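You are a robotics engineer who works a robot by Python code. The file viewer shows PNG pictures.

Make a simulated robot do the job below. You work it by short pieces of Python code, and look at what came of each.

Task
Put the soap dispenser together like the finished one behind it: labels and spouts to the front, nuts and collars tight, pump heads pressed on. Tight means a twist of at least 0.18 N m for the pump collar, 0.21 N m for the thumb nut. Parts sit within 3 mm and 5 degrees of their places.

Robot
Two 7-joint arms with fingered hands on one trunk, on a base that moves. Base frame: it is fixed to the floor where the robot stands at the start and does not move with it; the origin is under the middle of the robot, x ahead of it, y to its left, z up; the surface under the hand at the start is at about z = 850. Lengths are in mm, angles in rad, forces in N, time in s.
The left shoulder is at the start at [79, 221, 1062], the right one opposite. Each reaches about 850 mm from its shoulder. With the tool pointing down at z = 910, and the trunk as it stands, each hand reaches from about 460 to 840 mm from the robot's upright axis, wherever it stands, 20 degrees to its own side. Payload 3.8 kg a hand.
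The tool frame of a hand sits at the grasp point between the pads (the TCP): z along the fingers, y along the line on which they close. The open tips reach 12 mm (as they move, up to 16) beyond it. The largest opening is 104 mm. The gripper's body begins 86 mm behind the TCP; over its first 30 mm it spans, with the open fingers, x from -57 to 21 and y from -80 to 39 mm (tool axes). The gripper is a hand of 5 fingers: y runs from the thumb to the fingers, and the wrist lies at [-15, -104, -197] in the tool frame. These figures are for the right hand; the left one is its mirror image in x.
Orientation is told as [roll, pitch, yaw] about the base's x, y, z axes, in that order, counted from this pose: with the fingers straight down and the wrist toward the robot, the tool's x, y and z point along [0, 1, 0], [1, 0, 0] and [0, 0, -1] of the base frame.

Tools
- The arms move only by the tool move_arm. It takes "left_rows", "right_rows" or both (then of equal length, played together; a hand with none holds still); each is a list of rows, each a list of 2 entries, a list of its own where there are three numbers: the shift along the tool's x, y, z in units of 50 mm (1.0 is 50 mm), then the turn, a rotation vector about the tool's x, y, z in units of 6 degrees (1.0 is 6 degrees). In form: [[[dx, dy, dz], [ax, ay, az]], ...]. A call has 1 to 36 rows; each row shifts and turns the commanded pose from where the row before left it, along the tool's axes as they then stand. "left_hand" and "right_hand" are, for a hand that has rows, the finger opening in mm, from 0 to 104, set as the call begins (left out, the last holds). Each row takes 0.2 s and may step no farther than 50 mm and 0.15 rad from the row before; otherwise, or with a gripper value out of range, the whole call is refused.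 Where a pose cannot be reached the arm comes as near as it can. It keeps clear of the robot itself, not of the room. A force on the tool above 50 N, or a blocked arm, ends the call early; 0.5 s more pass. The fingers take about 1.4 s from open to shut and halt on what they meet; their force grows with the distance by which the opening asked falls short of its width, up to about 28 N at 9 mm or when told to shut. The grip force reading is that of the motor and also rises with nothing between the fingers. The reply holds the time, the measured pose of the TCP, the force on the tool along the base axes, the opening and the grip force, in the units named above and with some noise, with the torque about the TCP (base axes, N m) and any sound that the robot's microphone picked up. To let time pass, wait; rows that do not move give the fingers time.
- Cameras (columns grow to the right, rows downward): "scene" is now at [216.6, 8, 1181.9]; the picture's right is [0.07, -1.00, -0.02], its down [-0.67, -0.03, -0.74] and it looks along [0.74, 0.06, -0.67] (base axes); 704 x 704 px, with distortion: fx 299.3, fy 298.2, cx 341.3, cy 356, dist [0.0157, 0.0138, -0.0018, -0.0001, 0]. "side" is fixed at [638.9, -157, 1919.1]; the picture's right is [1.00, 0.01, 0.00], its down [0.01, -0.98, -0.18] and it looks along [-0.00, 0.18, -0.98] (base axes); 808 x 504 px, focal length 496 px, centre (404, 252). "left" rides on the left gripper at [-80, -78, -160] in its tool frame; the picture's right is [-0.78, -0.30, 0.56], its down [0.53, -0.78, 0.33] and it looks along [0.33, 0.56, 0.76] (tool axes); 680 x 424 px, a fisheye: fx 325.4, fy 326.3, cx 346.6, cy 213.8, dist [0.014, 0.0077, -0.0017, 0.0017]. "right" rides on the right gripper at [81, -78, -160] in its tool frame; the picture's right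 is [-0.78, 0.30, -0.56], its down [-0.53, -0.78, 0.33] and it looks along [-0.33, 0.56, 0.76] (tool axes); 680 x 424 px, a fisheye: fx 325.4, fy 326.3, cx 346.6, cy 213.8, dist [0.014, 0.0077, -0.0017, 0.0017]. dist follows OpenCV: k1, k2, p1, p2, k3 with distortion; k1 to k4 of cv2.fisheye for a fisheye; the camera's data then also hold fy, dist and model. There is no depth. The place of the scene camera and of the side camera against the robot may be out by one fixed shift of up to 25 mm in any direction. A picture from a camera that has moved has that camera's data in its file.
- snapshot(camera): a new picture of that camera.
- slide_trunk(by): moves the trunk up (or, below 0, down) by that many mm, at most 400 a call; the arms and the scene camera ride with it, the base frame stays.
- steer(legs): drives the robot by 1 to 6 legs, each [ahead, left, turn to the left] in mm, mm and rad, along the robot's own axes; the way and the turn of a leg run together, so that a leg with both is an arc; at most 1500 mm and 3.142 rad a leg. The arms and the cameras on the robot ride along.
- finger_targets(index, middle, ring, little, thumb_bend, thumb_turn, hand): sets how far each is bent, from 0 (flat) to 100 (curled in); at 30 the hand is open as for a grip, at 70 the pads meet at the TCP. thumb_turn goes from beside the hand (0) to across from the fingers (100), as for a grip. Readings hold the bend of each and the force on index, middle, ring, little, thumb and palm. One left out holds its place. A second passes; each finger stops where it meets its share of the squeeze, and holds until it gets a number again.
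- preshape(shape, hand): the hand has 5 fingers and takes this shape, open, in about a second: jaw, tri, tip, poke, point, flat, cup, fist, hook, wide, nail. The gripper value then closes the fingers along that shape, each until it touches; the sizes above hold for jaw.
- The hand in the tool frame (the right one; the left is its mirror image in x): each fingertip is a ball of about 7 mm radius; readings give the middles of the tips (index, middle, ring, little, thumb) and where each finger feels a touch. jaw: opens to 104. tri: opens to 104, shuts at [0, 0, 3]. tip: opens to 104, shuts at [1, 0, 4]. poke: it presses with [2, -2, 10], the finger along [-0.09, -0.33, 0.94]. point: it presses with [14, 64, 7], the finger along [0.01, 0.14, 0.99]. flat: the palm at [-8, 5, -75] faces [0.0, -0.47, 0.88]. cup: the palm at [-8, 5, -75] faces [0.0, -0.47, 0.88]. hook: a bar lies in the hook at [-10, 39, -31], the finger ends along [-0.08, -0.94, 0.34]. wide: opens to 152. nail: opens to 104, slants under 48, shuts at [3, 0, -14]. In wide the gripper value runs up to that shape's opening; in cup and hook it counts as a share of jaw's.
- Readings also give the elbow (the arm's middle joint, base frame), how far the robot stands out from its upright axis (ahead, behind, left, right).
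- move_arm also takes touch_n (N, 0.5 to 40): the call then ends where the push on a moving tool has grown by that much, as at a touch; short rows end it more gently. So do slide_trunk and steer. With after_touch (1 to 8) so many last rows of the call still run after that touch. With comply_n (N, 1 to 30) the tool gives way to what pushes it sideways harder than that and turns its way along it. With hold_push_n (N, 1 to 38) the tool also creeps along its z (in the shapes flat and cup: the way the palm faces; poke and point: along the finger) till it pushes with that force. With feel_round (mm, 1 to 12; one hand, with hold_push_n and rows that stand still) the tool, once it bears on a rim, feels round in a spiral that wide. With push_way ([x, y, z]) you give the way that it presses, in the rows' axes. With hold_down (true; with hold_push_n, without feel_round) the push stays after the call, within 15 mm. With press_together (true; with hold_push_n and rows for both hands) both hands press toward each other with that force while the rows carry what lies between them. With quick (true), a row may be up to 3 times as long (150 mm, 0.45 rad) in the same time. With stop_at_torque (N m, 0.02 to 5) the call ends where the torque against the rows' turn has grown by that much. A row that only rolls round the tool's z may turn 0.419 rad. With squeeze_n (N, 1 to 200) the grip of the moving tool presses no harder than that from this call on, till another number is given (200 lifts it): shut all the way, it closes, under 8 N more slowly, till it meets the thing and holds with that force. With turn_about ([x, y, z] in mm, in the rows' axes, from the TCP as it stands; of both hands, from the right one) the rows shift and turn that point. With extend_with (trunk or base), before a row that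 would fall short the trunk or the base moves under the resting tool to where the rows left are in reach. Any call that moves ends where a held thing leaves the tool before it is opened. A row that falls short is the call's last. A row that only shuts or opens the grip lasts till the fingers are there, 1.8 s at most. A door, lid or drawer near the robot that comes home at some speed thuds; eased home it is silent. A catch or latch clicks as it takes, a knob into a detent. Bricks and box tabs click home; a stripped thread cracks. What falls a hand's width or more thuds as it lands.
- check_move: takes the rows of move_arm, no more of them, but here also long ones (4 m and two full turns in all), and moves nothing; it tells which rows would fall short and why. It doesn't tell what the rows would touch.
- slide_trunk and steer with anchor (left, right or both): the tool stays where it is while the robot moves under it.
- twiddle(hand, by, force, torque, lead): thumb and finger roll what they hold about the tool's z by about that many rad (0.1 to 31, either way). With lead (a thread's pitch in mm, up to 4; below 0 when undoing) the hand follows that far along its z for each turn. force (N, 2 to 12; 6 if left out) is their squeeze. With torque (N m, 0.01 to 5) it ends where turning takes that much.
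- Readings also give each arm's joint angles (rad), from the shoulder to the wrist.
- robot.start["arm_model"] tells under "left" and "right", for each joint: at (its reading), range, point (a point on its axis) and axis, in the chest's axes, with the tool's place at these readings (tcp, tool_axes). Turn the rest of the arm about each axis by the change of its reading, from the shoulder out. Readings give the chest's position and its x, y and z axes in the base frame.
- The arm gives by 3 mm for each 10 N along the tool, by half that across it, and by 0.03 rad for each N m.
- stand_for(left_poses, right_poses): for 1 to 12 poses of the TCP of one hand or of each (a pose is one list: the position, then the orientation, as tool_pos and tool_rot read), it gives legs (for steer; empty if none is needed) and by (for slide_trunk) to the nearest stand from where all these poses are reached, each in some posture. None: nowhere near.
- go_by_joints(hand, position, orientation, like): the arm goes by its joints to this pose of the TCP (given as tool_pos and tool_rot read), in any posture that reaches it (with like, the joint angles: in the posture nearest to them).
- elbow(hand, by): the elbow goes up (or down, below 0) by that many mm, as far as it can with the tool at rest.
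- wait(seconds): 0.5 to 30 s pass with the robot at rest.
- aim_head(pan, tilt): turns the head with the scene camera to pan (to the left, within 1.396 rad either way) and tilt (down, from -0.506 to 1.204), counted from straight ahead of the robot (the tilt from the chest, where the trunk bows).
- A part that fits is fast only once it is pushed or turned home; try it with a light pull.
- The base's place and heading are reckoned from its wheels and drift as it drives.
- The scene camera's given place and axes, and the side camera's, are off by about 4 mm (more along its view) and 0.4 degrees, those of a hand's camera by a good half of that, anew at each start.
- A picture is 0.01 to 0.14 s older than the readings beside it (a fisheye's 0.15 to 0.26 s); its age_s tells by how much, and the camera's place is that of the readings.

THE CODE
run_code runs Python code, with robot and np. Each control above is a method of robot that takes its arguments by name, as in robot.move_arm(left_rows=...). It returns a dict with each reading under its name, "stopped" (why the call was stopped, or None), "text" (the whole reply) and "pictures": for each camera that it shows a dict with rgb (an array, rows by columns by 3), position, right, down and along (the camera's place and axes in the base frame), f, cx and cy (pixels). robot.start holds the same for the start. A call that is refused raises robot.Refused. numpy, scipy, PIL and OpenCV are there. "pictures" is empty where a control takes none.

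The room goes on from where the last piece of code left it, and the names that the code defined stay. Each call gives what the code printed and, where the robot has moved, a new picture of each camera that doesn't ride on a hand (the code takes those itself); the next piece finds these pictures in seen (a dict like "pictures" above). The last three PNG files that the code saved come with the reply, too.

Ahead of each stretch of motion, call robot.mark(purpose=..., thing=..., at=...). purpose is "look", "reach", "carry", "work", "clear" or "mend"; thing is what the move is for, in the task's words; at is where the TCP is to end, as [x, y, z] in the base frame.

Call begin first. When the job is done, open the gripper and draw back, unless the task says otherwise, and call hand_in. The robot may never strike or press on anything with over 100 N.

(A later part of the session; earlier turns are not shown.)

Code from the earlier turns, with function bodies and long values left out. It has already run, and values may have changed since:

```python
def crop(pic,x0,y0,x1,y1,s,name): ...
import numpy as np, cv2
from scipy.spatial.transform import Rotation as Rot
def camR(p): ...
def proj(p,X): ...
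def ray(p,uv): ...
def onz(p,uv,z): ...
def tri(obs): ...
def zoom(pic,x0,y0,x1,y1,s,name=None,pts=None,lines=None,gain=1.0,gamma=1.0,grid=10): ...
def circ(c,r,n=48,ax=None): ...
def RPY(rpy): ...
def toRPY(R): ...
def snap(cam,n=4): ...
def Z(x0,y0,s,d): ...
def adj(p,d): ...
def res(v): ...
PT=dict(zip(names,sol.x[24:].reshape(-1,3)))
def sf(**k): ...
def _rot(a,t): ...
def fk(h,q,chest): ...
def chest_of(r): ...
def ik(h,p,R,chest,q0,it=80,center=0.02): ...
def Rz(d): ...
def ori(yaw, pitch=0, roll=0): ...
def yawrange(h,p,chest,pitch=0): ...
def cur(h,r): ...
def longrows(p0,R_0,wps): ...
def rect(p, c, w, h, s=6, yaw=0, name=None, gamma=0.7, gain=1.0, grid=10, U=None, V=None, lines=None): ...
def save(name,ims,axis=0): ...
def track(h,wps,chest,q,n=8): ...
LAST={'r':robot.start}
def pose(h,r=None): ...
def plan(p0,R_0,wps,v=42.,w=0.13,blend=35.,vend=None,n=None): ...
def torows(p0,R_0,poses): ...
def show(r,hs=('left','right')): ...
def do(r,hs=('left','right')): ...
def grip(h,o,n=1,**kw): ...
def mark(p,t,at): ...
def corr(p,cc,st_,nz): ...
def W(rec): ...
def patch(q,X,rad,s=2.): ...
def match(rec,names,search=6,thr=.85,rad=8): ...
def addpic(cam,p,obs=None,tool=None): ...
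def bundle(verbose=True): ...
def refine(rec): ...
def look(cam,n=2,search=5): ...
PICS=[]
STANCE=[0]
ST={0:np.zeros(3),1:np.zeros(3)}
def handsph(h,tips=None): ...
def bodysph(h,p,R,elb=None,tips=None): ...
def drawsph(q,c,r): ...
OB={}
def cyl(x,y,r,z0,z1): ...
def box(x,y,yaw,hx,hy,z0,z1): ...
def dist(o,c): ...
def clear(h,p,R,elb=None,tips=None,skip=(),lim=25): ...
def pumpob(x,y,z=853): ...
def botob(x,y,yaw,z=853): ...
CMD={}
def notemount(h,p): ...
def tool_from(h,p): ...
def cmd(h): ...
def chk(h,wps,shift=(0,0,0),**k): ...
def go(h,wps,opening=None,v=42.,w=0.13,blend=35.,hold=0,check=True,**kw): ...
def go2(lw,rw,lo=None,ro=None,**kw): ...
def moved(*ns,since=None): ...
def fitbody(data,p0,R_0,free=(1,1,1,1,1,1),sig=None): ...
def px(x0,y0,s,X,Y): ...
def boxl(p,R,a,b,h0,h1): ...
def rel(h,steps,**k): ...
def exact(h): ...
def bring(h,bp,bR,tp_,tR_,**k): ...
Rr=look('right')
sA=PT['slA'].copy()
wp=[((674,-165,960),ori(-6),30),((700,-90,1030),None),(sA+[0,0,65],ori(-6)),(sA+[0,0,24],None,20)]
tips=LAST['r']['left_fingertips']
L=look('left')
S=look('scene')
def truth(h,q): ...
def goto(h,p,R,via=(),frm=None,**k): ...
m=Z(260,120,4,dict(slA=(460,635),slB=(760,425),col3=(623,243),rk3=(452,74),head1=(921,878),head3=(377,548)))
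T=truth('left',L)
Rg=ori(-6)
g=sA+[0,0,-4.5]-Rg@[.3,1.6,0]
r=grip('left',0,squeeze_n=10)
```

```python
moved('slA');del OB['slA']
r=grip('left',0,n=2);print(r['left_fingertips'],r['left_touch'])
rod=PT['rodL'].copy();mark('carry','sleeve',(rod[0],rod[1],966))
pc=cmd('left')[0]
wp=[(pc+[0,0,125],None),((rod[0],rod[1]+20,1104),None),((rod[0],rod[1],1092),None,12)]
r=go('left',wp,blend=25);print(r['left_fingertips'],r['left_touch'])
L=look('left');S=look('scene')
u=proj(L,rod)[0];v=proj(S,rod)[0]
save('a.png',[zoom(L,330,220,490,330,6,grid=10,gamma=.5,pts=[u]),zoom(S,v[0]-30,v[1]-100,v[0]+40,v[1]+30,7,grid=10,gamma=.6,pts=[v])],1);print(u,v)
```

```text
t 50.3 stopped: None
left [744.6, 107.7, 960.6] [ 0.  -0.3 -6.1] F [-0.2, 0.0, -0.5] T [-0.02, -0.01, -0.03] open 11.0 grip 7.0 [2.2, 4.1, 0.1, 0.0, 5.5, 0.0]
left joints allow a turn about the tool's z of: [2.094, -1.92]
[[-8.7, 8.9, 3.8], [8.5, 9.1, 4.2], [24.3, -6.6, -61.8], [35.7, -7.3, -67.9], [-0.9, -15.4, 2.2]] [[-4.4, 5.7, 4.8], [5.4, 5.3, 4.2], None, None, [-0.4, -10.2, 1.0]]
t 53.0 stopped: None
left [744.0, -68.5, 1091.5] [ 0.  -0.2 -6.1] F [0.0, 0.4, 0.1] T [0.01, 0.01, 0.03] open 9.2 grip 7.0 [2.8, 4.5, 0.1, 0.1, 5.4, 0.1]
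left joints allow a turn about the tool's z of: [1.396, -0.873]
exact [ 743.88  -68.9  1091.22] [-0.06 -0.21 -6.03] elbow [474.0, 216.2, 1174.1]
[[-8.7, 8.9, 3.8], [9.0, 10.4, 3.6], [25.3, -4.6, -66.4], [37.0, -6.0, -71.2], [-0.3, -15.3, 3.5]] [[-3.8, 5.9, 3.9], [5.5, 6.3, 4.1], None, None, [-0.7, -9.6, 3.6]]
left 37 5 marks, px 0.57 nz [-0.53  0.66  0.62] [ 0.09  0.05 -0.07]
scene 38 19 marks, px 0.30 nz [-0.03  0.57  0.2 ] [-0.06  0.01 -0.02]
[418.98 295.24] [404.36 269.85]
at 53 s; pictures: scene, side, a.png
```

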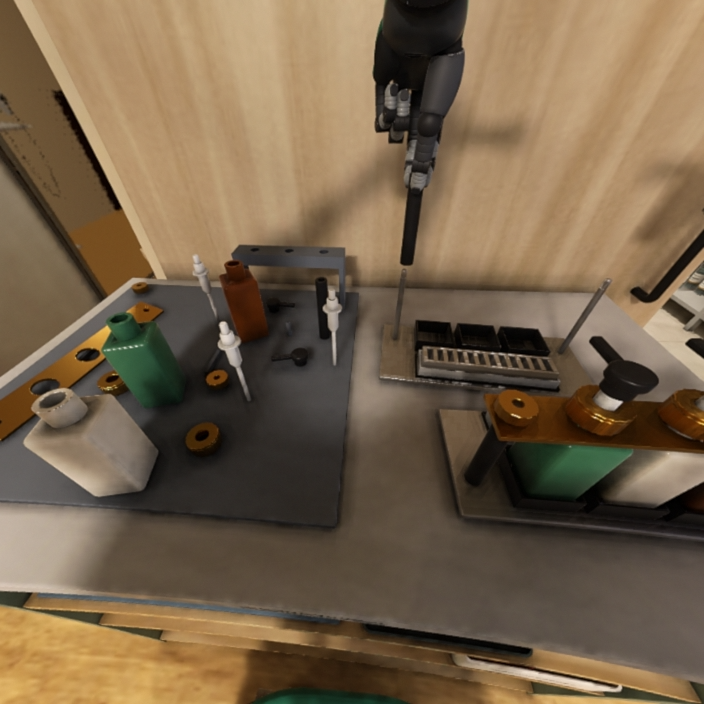

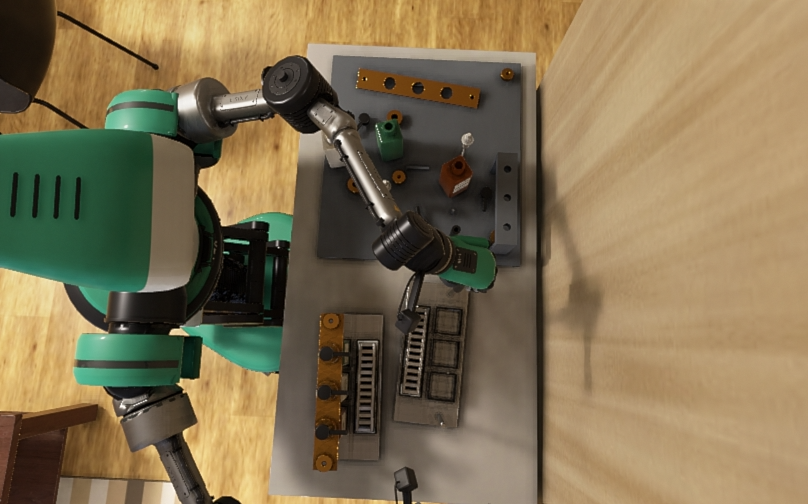

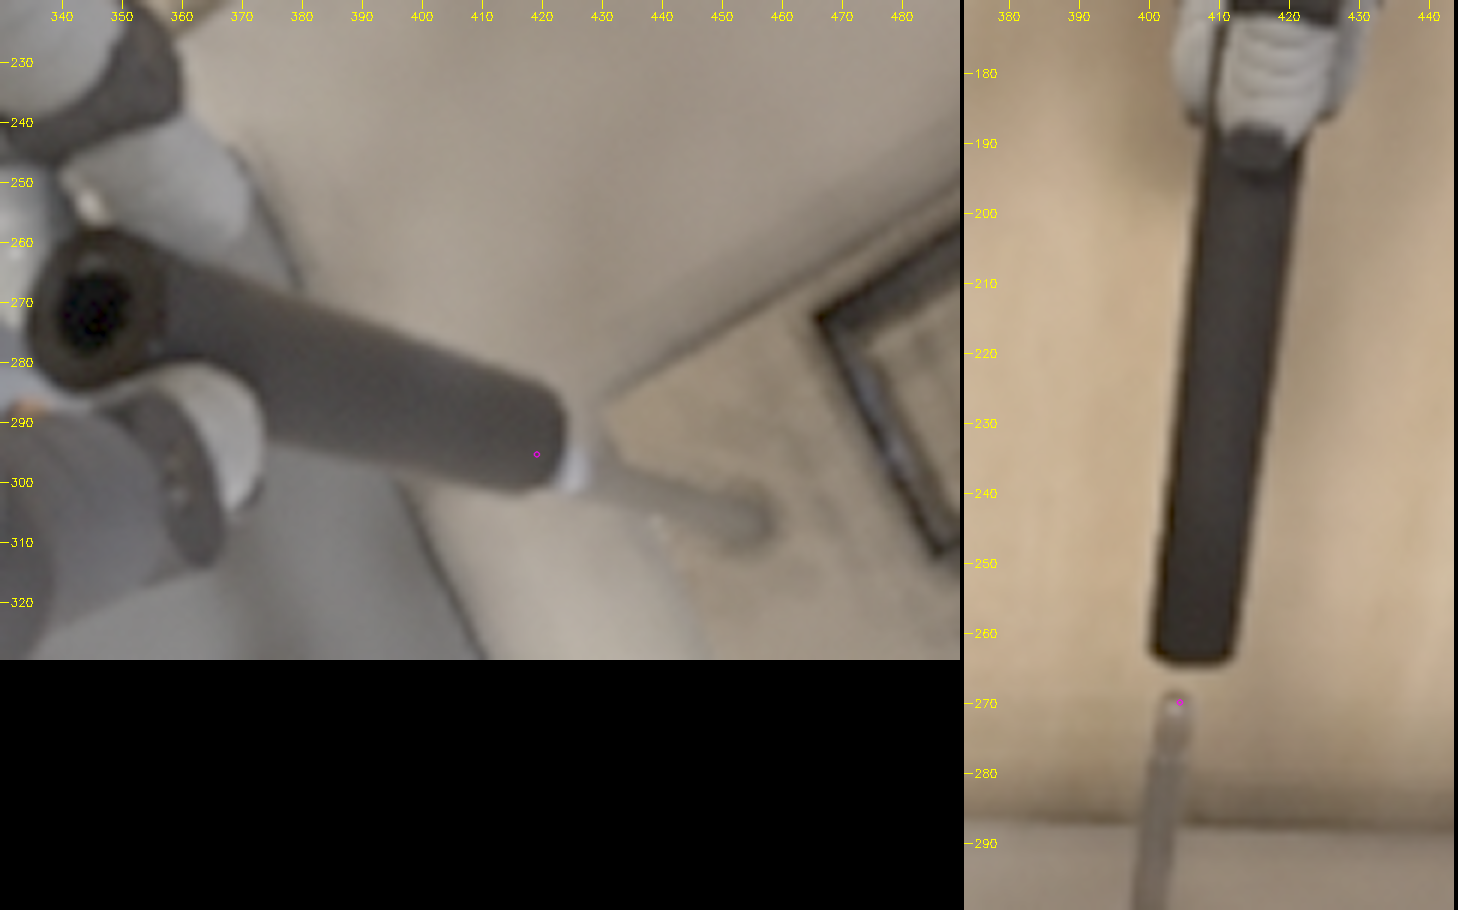

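```python
def lateral(q,uv,z,ref):
    """offset of a pixel from the vertical line through ref, across the view: (unit normal, offset mm)"""
    o,d=ray(q,uv);n=np.cross(d,[0,0,1.]);n/=np.linalg.norm(n);return n,float(n@(o-np.array(ref,float)))
def xy(items,ref):
    A=[];b=[]
    for q,uv in items: n,e=lateral(q,uv,0,ref);A.append(n[:2]);b.append(e)
    return np.linalg.lstsq(np.array(A),np.array(b),rcond=None)[0]+np.array(ref[:2])
sx0,sy0=int(round(v[0]-30)),int(round(v[1]-100))
B=tri([(L,px(330,220,6,517,433)),(S,px(sx0,sy0,7,229,649))]);print('bottom',B)
print('top',xy([(L,px(330,220,6,97,310)),(S,px(sx0,sy0,7,291,160))],rod))
print('rod',xy([(L,px(330,220,6,600,480)),(S,px(sx0,sy0,7,211,703))],rod),xy([(L,px(330,220,6,742,521)),(S,px(sx0,sy0,7,187,900))],rod))
save('a.png',[zoom(L,390,270,470,320,12,grid=10,gamma=.8,gain=1.4,lines=[proj(L,circ(B[0],8))]+[proj(L,np.linspace(rod,rod-[0,0,120],10))])])
```

```text
bottom (array([743.72, -69.44, 993.05]), [array([-0.3,  0.1]), array([0.2, 0.1])])
top [743.1  -67.76]
rod [742.17 -66.93] [741.58 -67.5 ]
at 53 s; pictures: a.png
```

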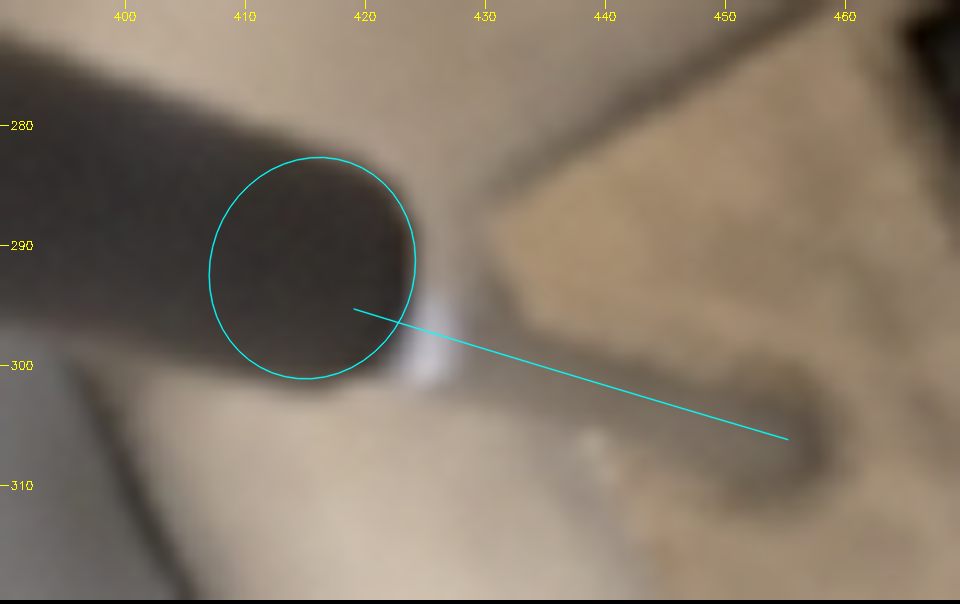

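```python
r=rel('left',[((-1.5,2.2,-3),0,2.5),((-1.5,2.2,-16),0,2.5),((-1.3,1.6,-122),0,5),((-1.3,1.6,-135),0,2)],touch_n=2,blend=1)
print(r['left_touch'])
S=look('scene');L=look('left')
save('a.png',[zoom(L,300,220,490,350,4,grid=10,gamma=.5),zoom(S,360,220,450,370,5,grid=10,gamma=.6)],1)
```

```text
t 55.6 stopped: stopped in row 11 (left hand): the force on the tool changed by as much as was asked; the commanded pose now lies on the row's line, as far along as the tool got
left [743.2, -69.4, 1072.0] [ 0.  -0.2 -6.1] F [-0.1, 0.4, -0.3] T [0.03, 0.04, 0.01] open 9.4 grip 8.0 [2.9, 5.5, 0.0, 0.0, 6.4, 0.1]
left joints allow a turn about the tool's z of: [1.396, -0.873] | stopped in row 11 (left hand): the force on the tool changed by as much as was asked; the commanded pose now lies on the row's line, as far along as the tool got
exact [ 743.02  -68.24 1071.48] [-0.03 -0.16 -6.03] elbow [477.8, 226.2, 1165.4]
[[-4.1, 6.0, 4.3], [5.4, 5.9, 4.3], None, None, [0.5, -9.0, 3.2]]
scene 39 19 marks, px 0.32 nz [ 0.29  0.49 -0.  ] [-0.06  0.02 -0.01]
left 40 3 marks, px 0.56 nz [ 0.63  0.04 -0.69] [-0.02 -0.03  0.02]
at 56 s; pictures: scene, side, a.png
```

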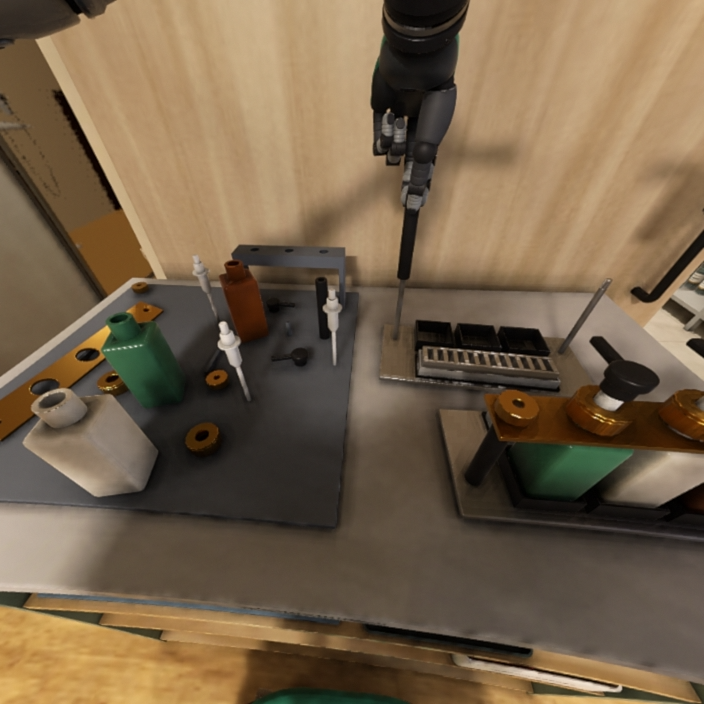

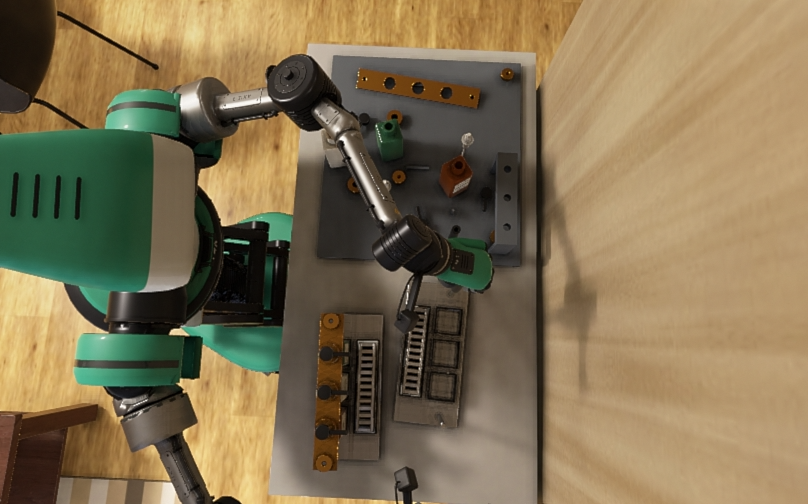

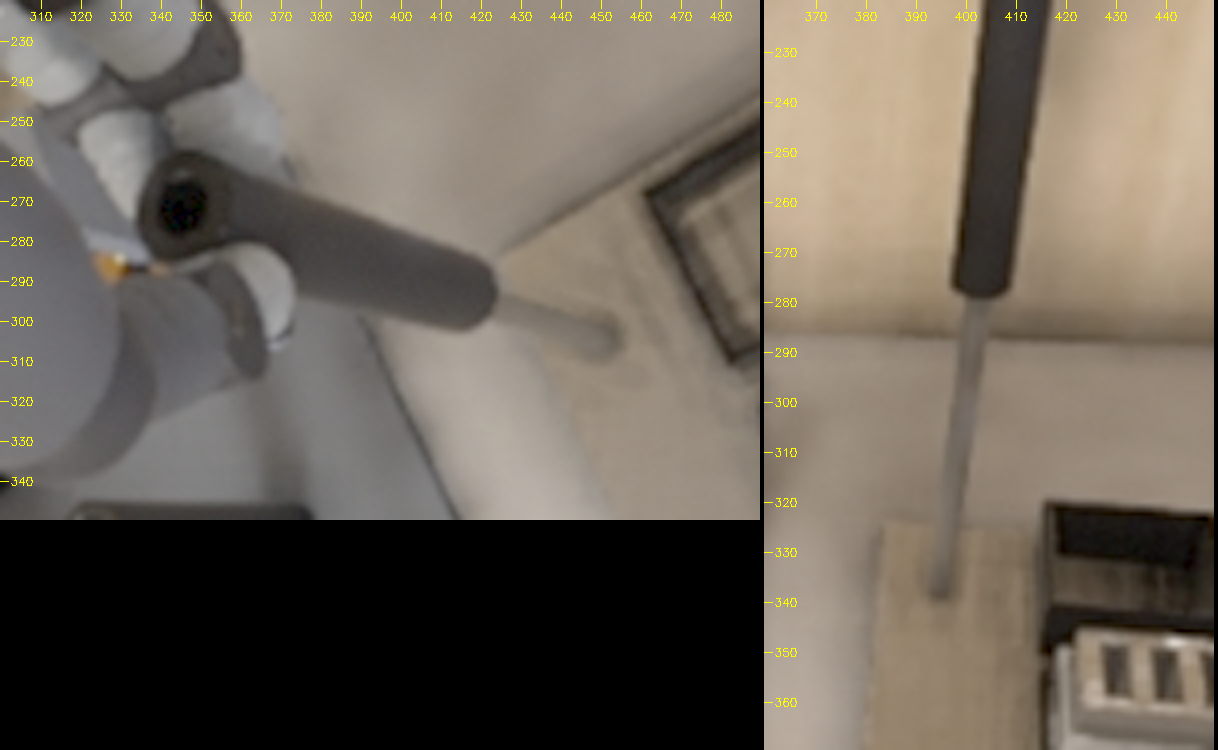

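```python
r=rel('left',[((-.5,.6,-6),0,2),((-.7,.9,-104),0,5),((-.7,.9,-115),0,2)],touch_n=4,blend=1)
print(r['left_touch'])
S=look('scene');L=look('left')
save('a.png',[zoom(L,300,220,490,350,4,grid=10,gamma=.5),zoom(S,360,220,450,370,5,grid=10,gamma=.6)],1)
```

```text
t 57.0 stopped: stopped in row 5 (left hand): the force on the tool changed by as much as was asked; the commanded pose now lies on the row's line, as far along as the tool got
left [741.3, -67.8, 1071.1] [ 0.  -0.3 -6.1] F [-0.1, -0.3, -0.7] T [0.03, -0.03, -0.01] open 10.5 grip 8.5 [3.3, 6.2, 0.0, 0.0, 7.1, 0.0]
left joints allow a turn about the tool's z of: [1.396, -0.873] | stopped in row 5 (left hand): the force on the tool changed by as much as was asked; the commanded pose now lies on the row's line, as far along as the tool got
exact [ 740.87  -67.45 1071.27] [ 0.01 -0.24 -6.04] elbow [479.4, 228.4, 1162.3]
[[-4.0, 6.0, 2.5], [6.0, 6.4, 4.2], None, None, [-0.2, -8.5, 3.4]]
scene 41 18 marks, px 0.29 nz [-0.    0.5   0.12] [-0.04  0.02 -0.04]
left 42 3 marks, px 1.00 nz [ 0.96  0.24 -1.22] [-0.04 -0.05  0.01]
at 57 s; pictures: scene, side, a.png
```

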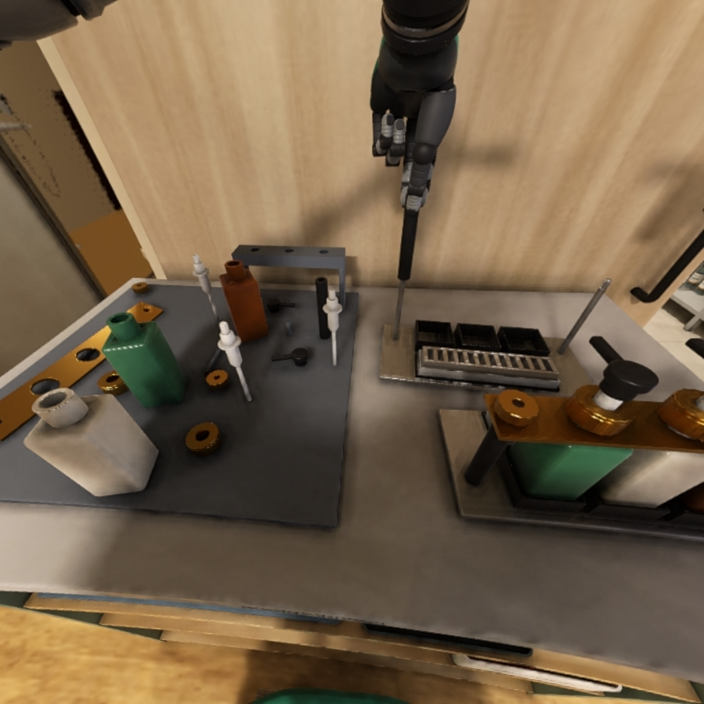

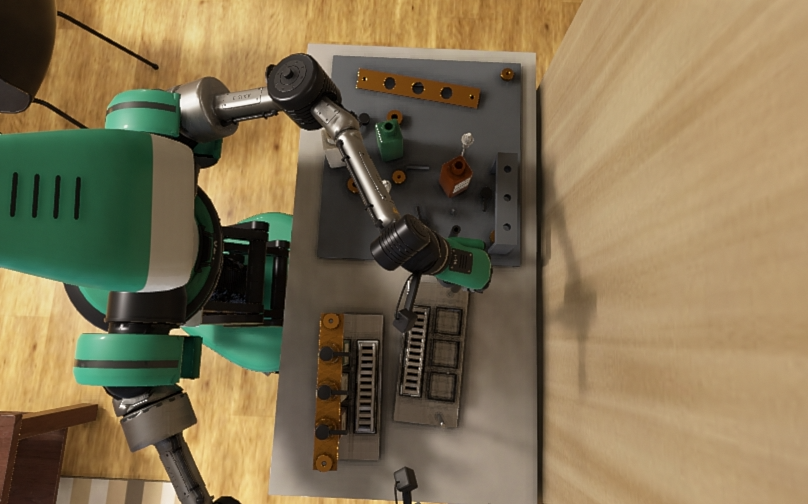

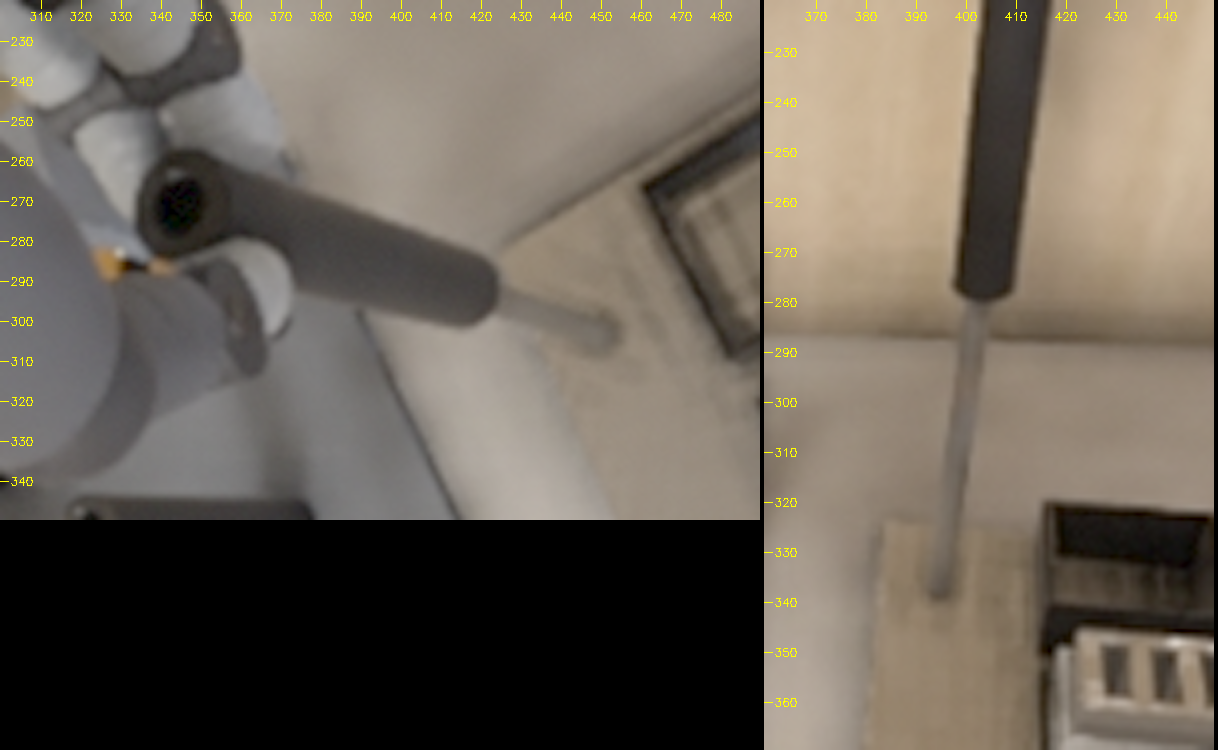

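```python
def axisview(q,c,w,h,s=14,**k):
    d=np.array(c,float)-q['position'];U=np.cross(d,[0,0,1.]);U/=np.linalg.norm(U)
    print('right =',U);return rect(q,c,w,h,s,U=U,V=[0,0,1.],**k)
save('a.png',[axisview(S,(742,-67.2,970),36,70,13,grid=5),axisview(L,(742,-67.2,950),36,110,8.3,grid=5,gamma=.8,gain=1.3)],1)
```

```text
right = [-0.15 -0.99  0.  ]
right = [ 0.64 -0.77  0.  ]
at 57 s; pictures: a.png
```

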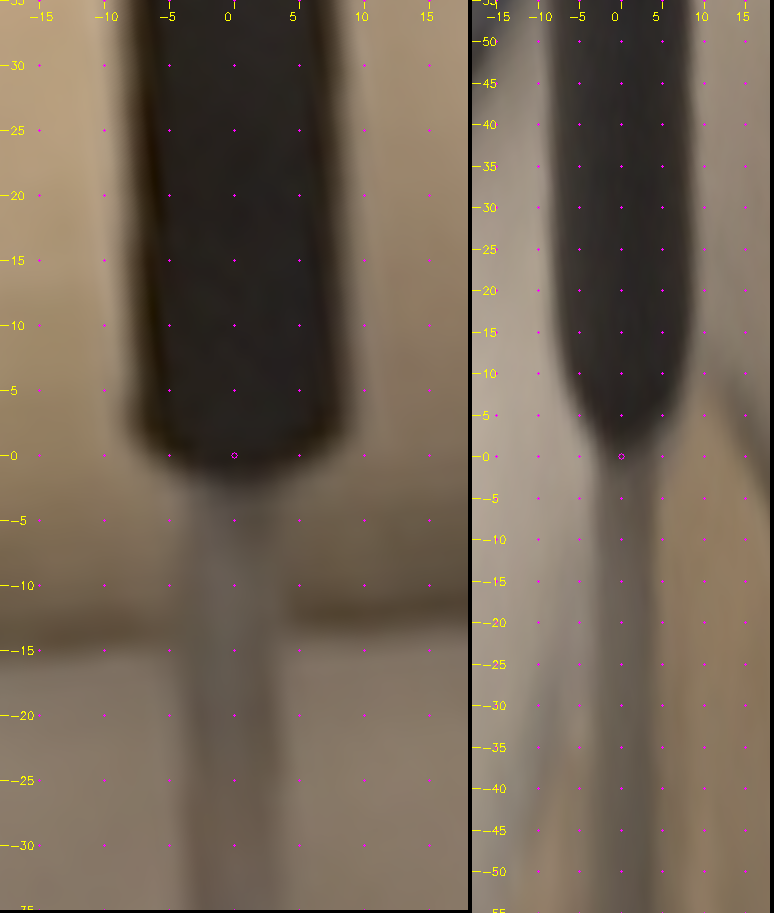

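```python
r=rel('left',[((1.1,1.2,-.6),0,.4),((1.0,.6,-6),0,2),((1.0,.3,-104),0,5),((1.0,.3,-115),0,2)],touch_n=4,blend=.2)
print(r['left_touch'])
S=look('scene');L=look('left')
save('a.png',[axisview(S,(742,-67.2,930),50,170,5,grid=10),axisview(L,(742,-67.2,930),50,170,5,grid=10,gamma=.8,gain=1.3)],1)
```

```text
t 63.2 stopped: stopped in row 28 (left hand): the force on the tool changed by as much as was asked; the commanded pose now lies on the row's line, as far along as the tool got
left [742.3, -67.5, 972.4] [ 0.  -0.2 -6.2] F [-0.3, -3.7, -1.1] T [-0.01, -0.04, 0.04] open 9.6 grip 9.8 [4.2, 5.3, 0.0, 0.1, 7.8, 0.0]
left joints allow a turn about the tool's z of: [1.745, -1.222] | stopped in row 28 (left hand): the force on the tool changed by as much as was asked; the commanded pose now lies on the row's line, as far along as the tool got
exact [742.62 -67.54 972.41] [ 0.01 -0.21 -6.19] elbow [491.0, 248.4, 1119.0]
[[-4.3, 5.6, 4.2], [5.7, 6.1, 3.6], None, None, [-0.9, -8.4, 2.9]]
scene 43 17 marks, px 0.29 nz [-0.44  0.54  0.4 ] [-0.04  0.01 -0.04]
left 44 1 marks, px -1.00 nz [0. 0. 0.] [0. 0. 0.]
right = [-0.15 -0.99  0.  ]
right = [ 0.64 -0.77  0.  ]
at 63 s; pictures: scene, side, a.png
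```

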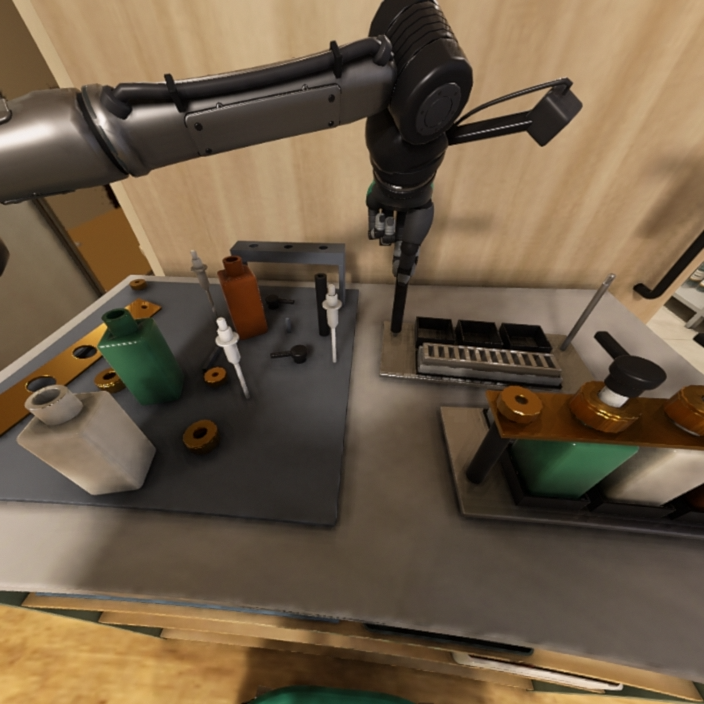

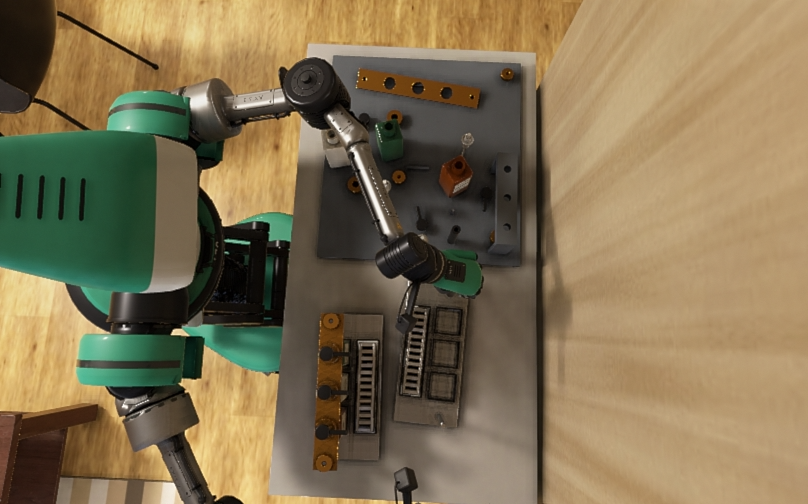

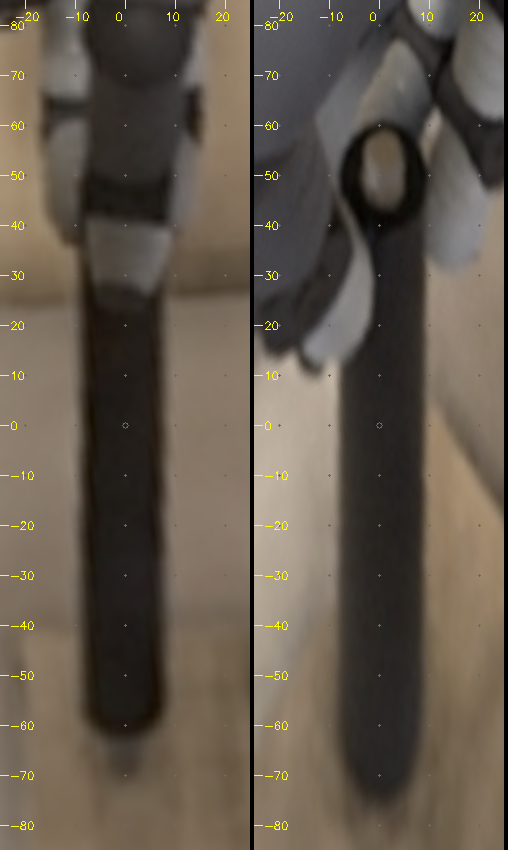

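```python
r=rel('left',[((0,-1.0,-3),0,2.5),((0,-1.0,-14),0,2)],touch_n=4,blend=1)
print(r['chest position'],r['trunk travel left (down, up)'])
S=look('scene')
save('a.png',[axisview(S,(742,-67.2,930),50,170,5,grid=10)],1)
```

```text
t 65.2 stopped: None
left [742.9, -67.6, 960.4] [ 0.  -0.3 -6.1] F [-0.7, -0.5, 0.9] T [0.01, 0.01, -0.01] open 9.4 grip 7.0 [2.7, 5.0, 0.0, 0.0, 5.7, 0.0]
left joints allow a turn about the tool's z of: [1.745, -1.222]
exact [743.03 -68.08 960.15] [-0.06 -0.26 -6.03] elbow [490.2, 246.8, 1116.0]
[166.2, 0.2, 1066.1] [-144.0, 313.0]
scene 45 17 marks, px 0.29 nz [-0.29  0.15  0.28] [-0.04  0.   -0.01]
right = [-0.15 -0.99  0.  ]
at 65 s; pictures: scene, side, a.png
```

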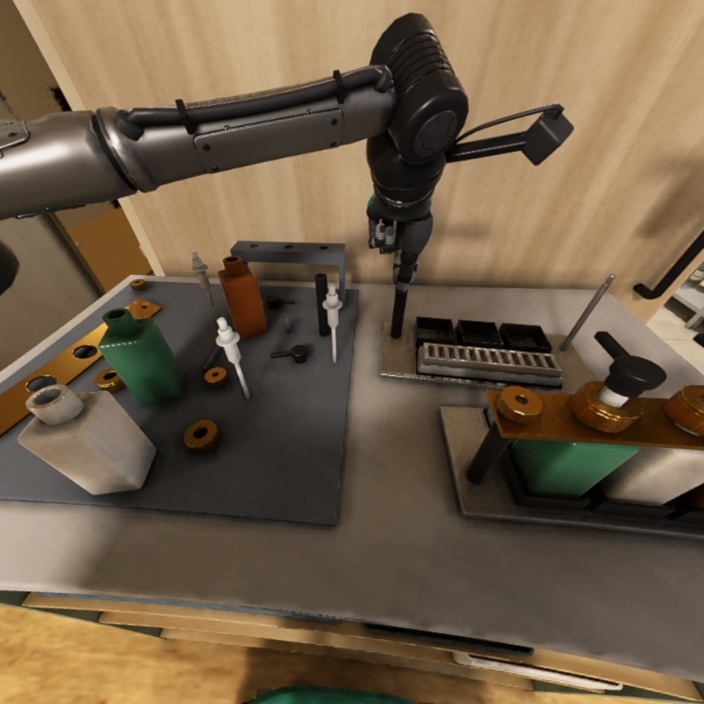

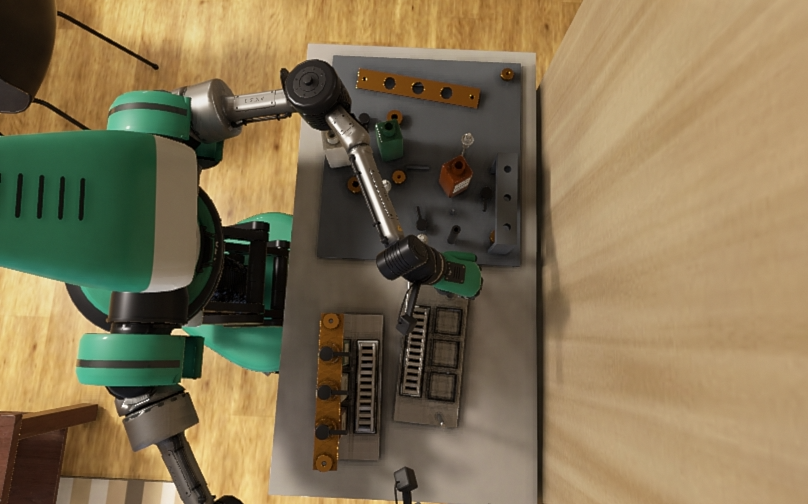

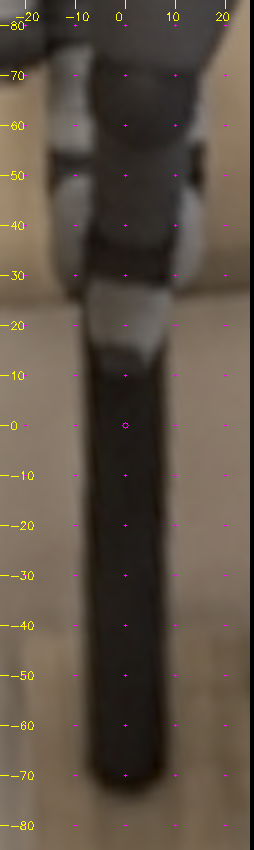

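```python
mark('clear','sleeve',(742,-67,1030))
r=grip('left',34)
OB['rodL']=[cyl(*PT['rodL'][:2],4,850,984),cyl(*PT['rodL'][:2],8,850,971)]
mark('reach','green bottle',PT['gneck']-[0,0,6])
hp=np.array([124,0,0])+Rz(10)@(PT['gneck']*[1,1,0]-[124,0,0])+[0,0,1030]
wp=[((742,-67,1040),None,30),((680,130,1050),ori(-40)),(hp,ori(-90))]
tips=LAST['r']['left_fingertips']
print([c for c in (clear('left',p,R,None,tips,lim=15) for p,R in plan(*cmd('left'),wp)) if c])
r=go('left',wp)
L=look('left');zoom(L,0,0,680,424,1.6,'a.png',grid=40,gamma=.6)
print(r['robot x, y, heading'],r['stands out'])
```

```text
t 66.9 stopped: None
left [742.6, -67.4, 959.3] [ 0.  -0.3 -6.1] F [-0.1, 0.8, 0.3] T [0.01, -0.01, 0.03] open 33.5 grip 0.1 [0.1, 0.0, 0.0, 0.1, 0.0, 0.0]
left joints allow a turn about the tool's z of: [1.745, -1.222]
[{'rodL': (10.1, 41)}, {'rodL': (14.7, 26)}]
t 70.6 stopped: None
left [558.6, 335.3, 1028.6] [ -0.1  -0.4 -90.1] F [-0.7, -0.7, -0.2] T [0.0, -0.01, 0.01] open 33.5 grip 0.0 [0.0, 0.1, 0.1, 0.1, 0.0, 0.0]
left joints allow a turn about the tool's z of: [0.524, -2.269]
exact [ 558.81  334.92 1028.63] [ -0.09  -0.44 -90.16] elbow [284.4, 499.9, 1073.4]
left 46 7 marks, px 0.37 nz [-0.06  0.18  0.81] [ 0.03 -0.01  0.13]
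[119.7, -2.9, 0.0] [683.0, 348.0, 564.0, 542.0]
at 71 s; pictures: scene, side, a.png
```

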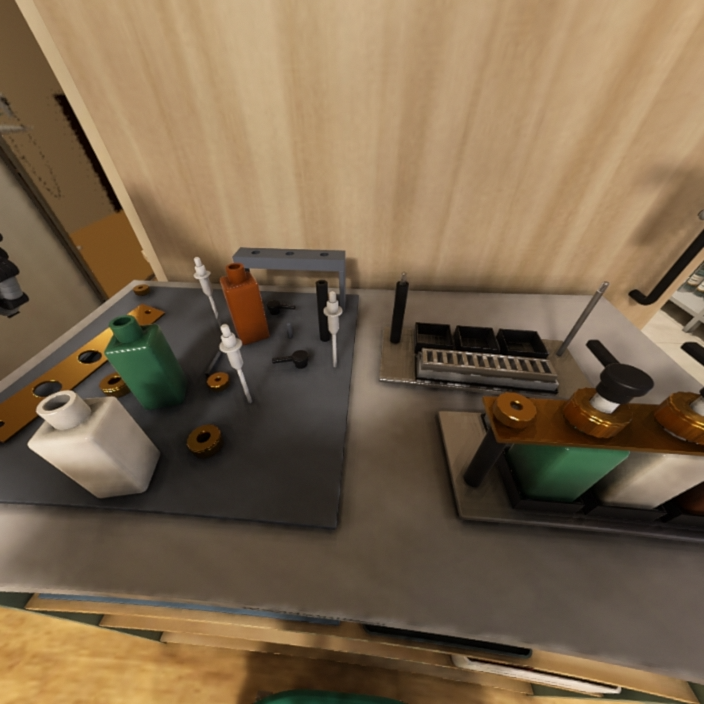

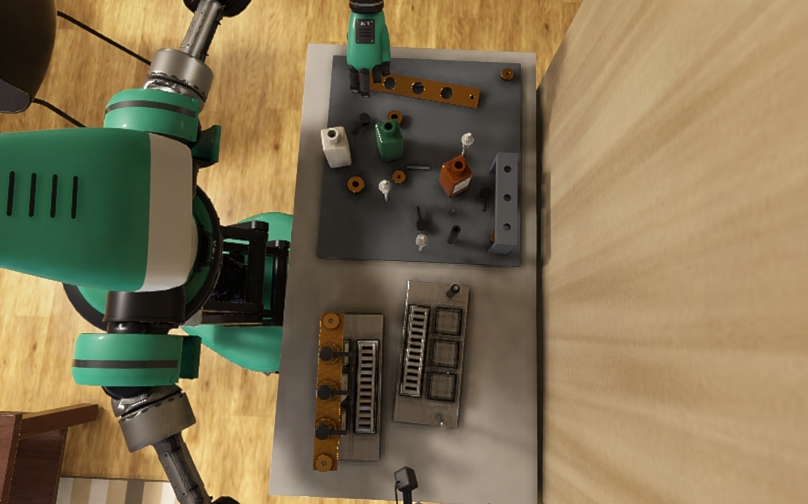

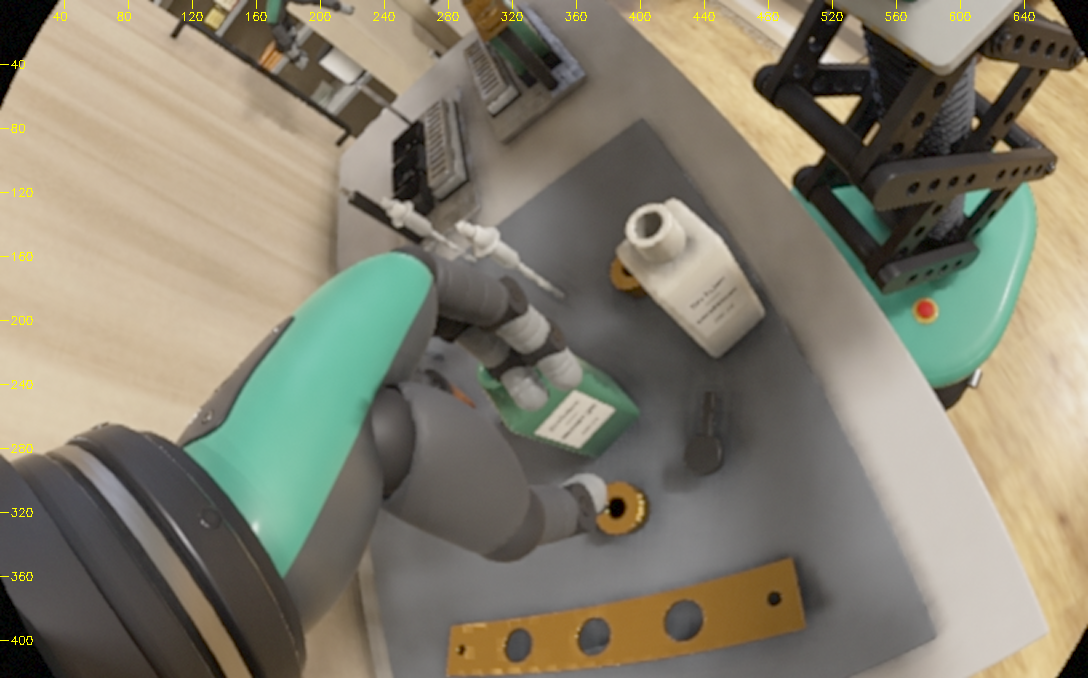

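```python
r=do(robot.steer(legs=[[0,0,-np.radians(10)]]));print(r['robot x, y, heading'],r['chest position'])
CMD['left']=CMD['right']=None
ba=open('ba.py').read().replace("if k!=1]","if k!=STANCE[0]]").replace("s_[1]=np.zeros(3)","s_[STANCE[0]]=np.zeros(3)");open('ba.py','w').write(ba);exec(ba)
STANCE[0]=2;ST[2]=np.zeros(3)
L=look('left',search=8);S=look('scene',search=8);Rr=look('right',search=8)
old={k:v.copy() for k,v in PT.items()}
bundle()
for n in('gneck','wneck','oneck','slB','rodL','rodR','pk1_fl','pk3_fr','col1'): print(n,PT[n].round(1),(PT[n]-old[n]).round(1))
L=W(L['rec'])|{'rec':L['rec']};S=W(S['rec'])|{'rec':S['rec']}
zoom(L,260,140,560,400,4,'a.png',grid=20,gamma=.6,pts=proj(L,[PT['gneck']]));
```

```text
t 71.8 stopped: None
left [611.4, 256.4, 1029.0] [  -0.2   -0.4 -100.1] F [1.2, 0.5, 0.7] T [-0.02, 0.0, -0.01] open 33.5 grip 0.1 [0.0, 0.0, 0.1, 0.0, 0.0, 0.1]
right [644.7, -536.7, 1041.7] [  0.1   0.  -13.1] F [-0.5, -0.9, 0.2] T [-0.07, -0.02, -0.01] open 103.4 grip 0.1 [0.0, 0.0, 0.0, 0.0, 0.0, 0.0]
[122.4, 3.1, -0.174] [163.5, -6.7, 1071.7]
left 47 8 marks, px 0.39 nz [-1.92 -2.4   1.23] [0.01 0.1  0.01]
scene 48 13 marks, px 0.17 nz [2.29 1.67 0.13] [0.02 0.03 0.04]
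right 49 1 marks, px -1.00 nz [0. 0. 0.] [0. 0. 0.]
scene [14.88 -4.37  9.43] [0.41 0.49 0.08]
side [ 8.16 16.63  0.64] [ 0.12 -0.06  0.07]
left [-0.58 -0.4  -3.79] [-0.29  0.09  0.24]
right [ 2.19 -1.53 -1.86] [-0.09  0.03  0.25]
{0: ([-2.7, -0.5], -0.06), 1: ([-0.6, 0.8], -0.06), 2: ([0.0, 0.0], 0.0)}
left 1 3 med px 0.74 nz [ 0.8   0.06 -0.74] [-0.01 -0.03  0.01]
scene 1 17 med px 0.23 nz [-0.39  0.25  0.19] [-0.02 -0.01 -0.03]
scene 1 17 med px 0.23 nz [-0.24 -0.1   0.12] [-0.02 -0.01 -0.  ]
left 1 7 med px 0.34 nz [0.35 0.74 0.76] [ 0.03 -0.06  0.05]
left 2 8 med px 0.28 nz [-1.34 -1.51  0.53] [-0.02  0.06 -0.04]
scene 2 13 med px 0.22 nz [1.38 1.58 0.01] [ 0.05 -0.02  0.03]
gneck [608.8 254.2 985.5] [ 0.9  0.5 -0.3]
wneck [496.4 237.3 985.6] [ 0.5  0.5 -0.5]
oneck [749.4 174.7 985.8] [ 0.8 -0.   0.1]
slB [744.8  48.9 965.6] [-0.6 -0.2  1. ]
rodL [741.9 -68.  983.7] [-0.7 -0.2  1. ]
rodR [ 716.1 -316.5  983.5] [-1.3  0.3  1.1]
pk1_fl [ 765.8 -101.8  883.6] [-0.6 -0.2  1.1]
pk3_fr [ 747.9 -288.3  882.9] [-1.1  0.2  1. ]
col1 [535.2 168.3 877.7] [ 0.3  0.2 -0. ]
at 72 s; pictures: scene, side, a.png
```

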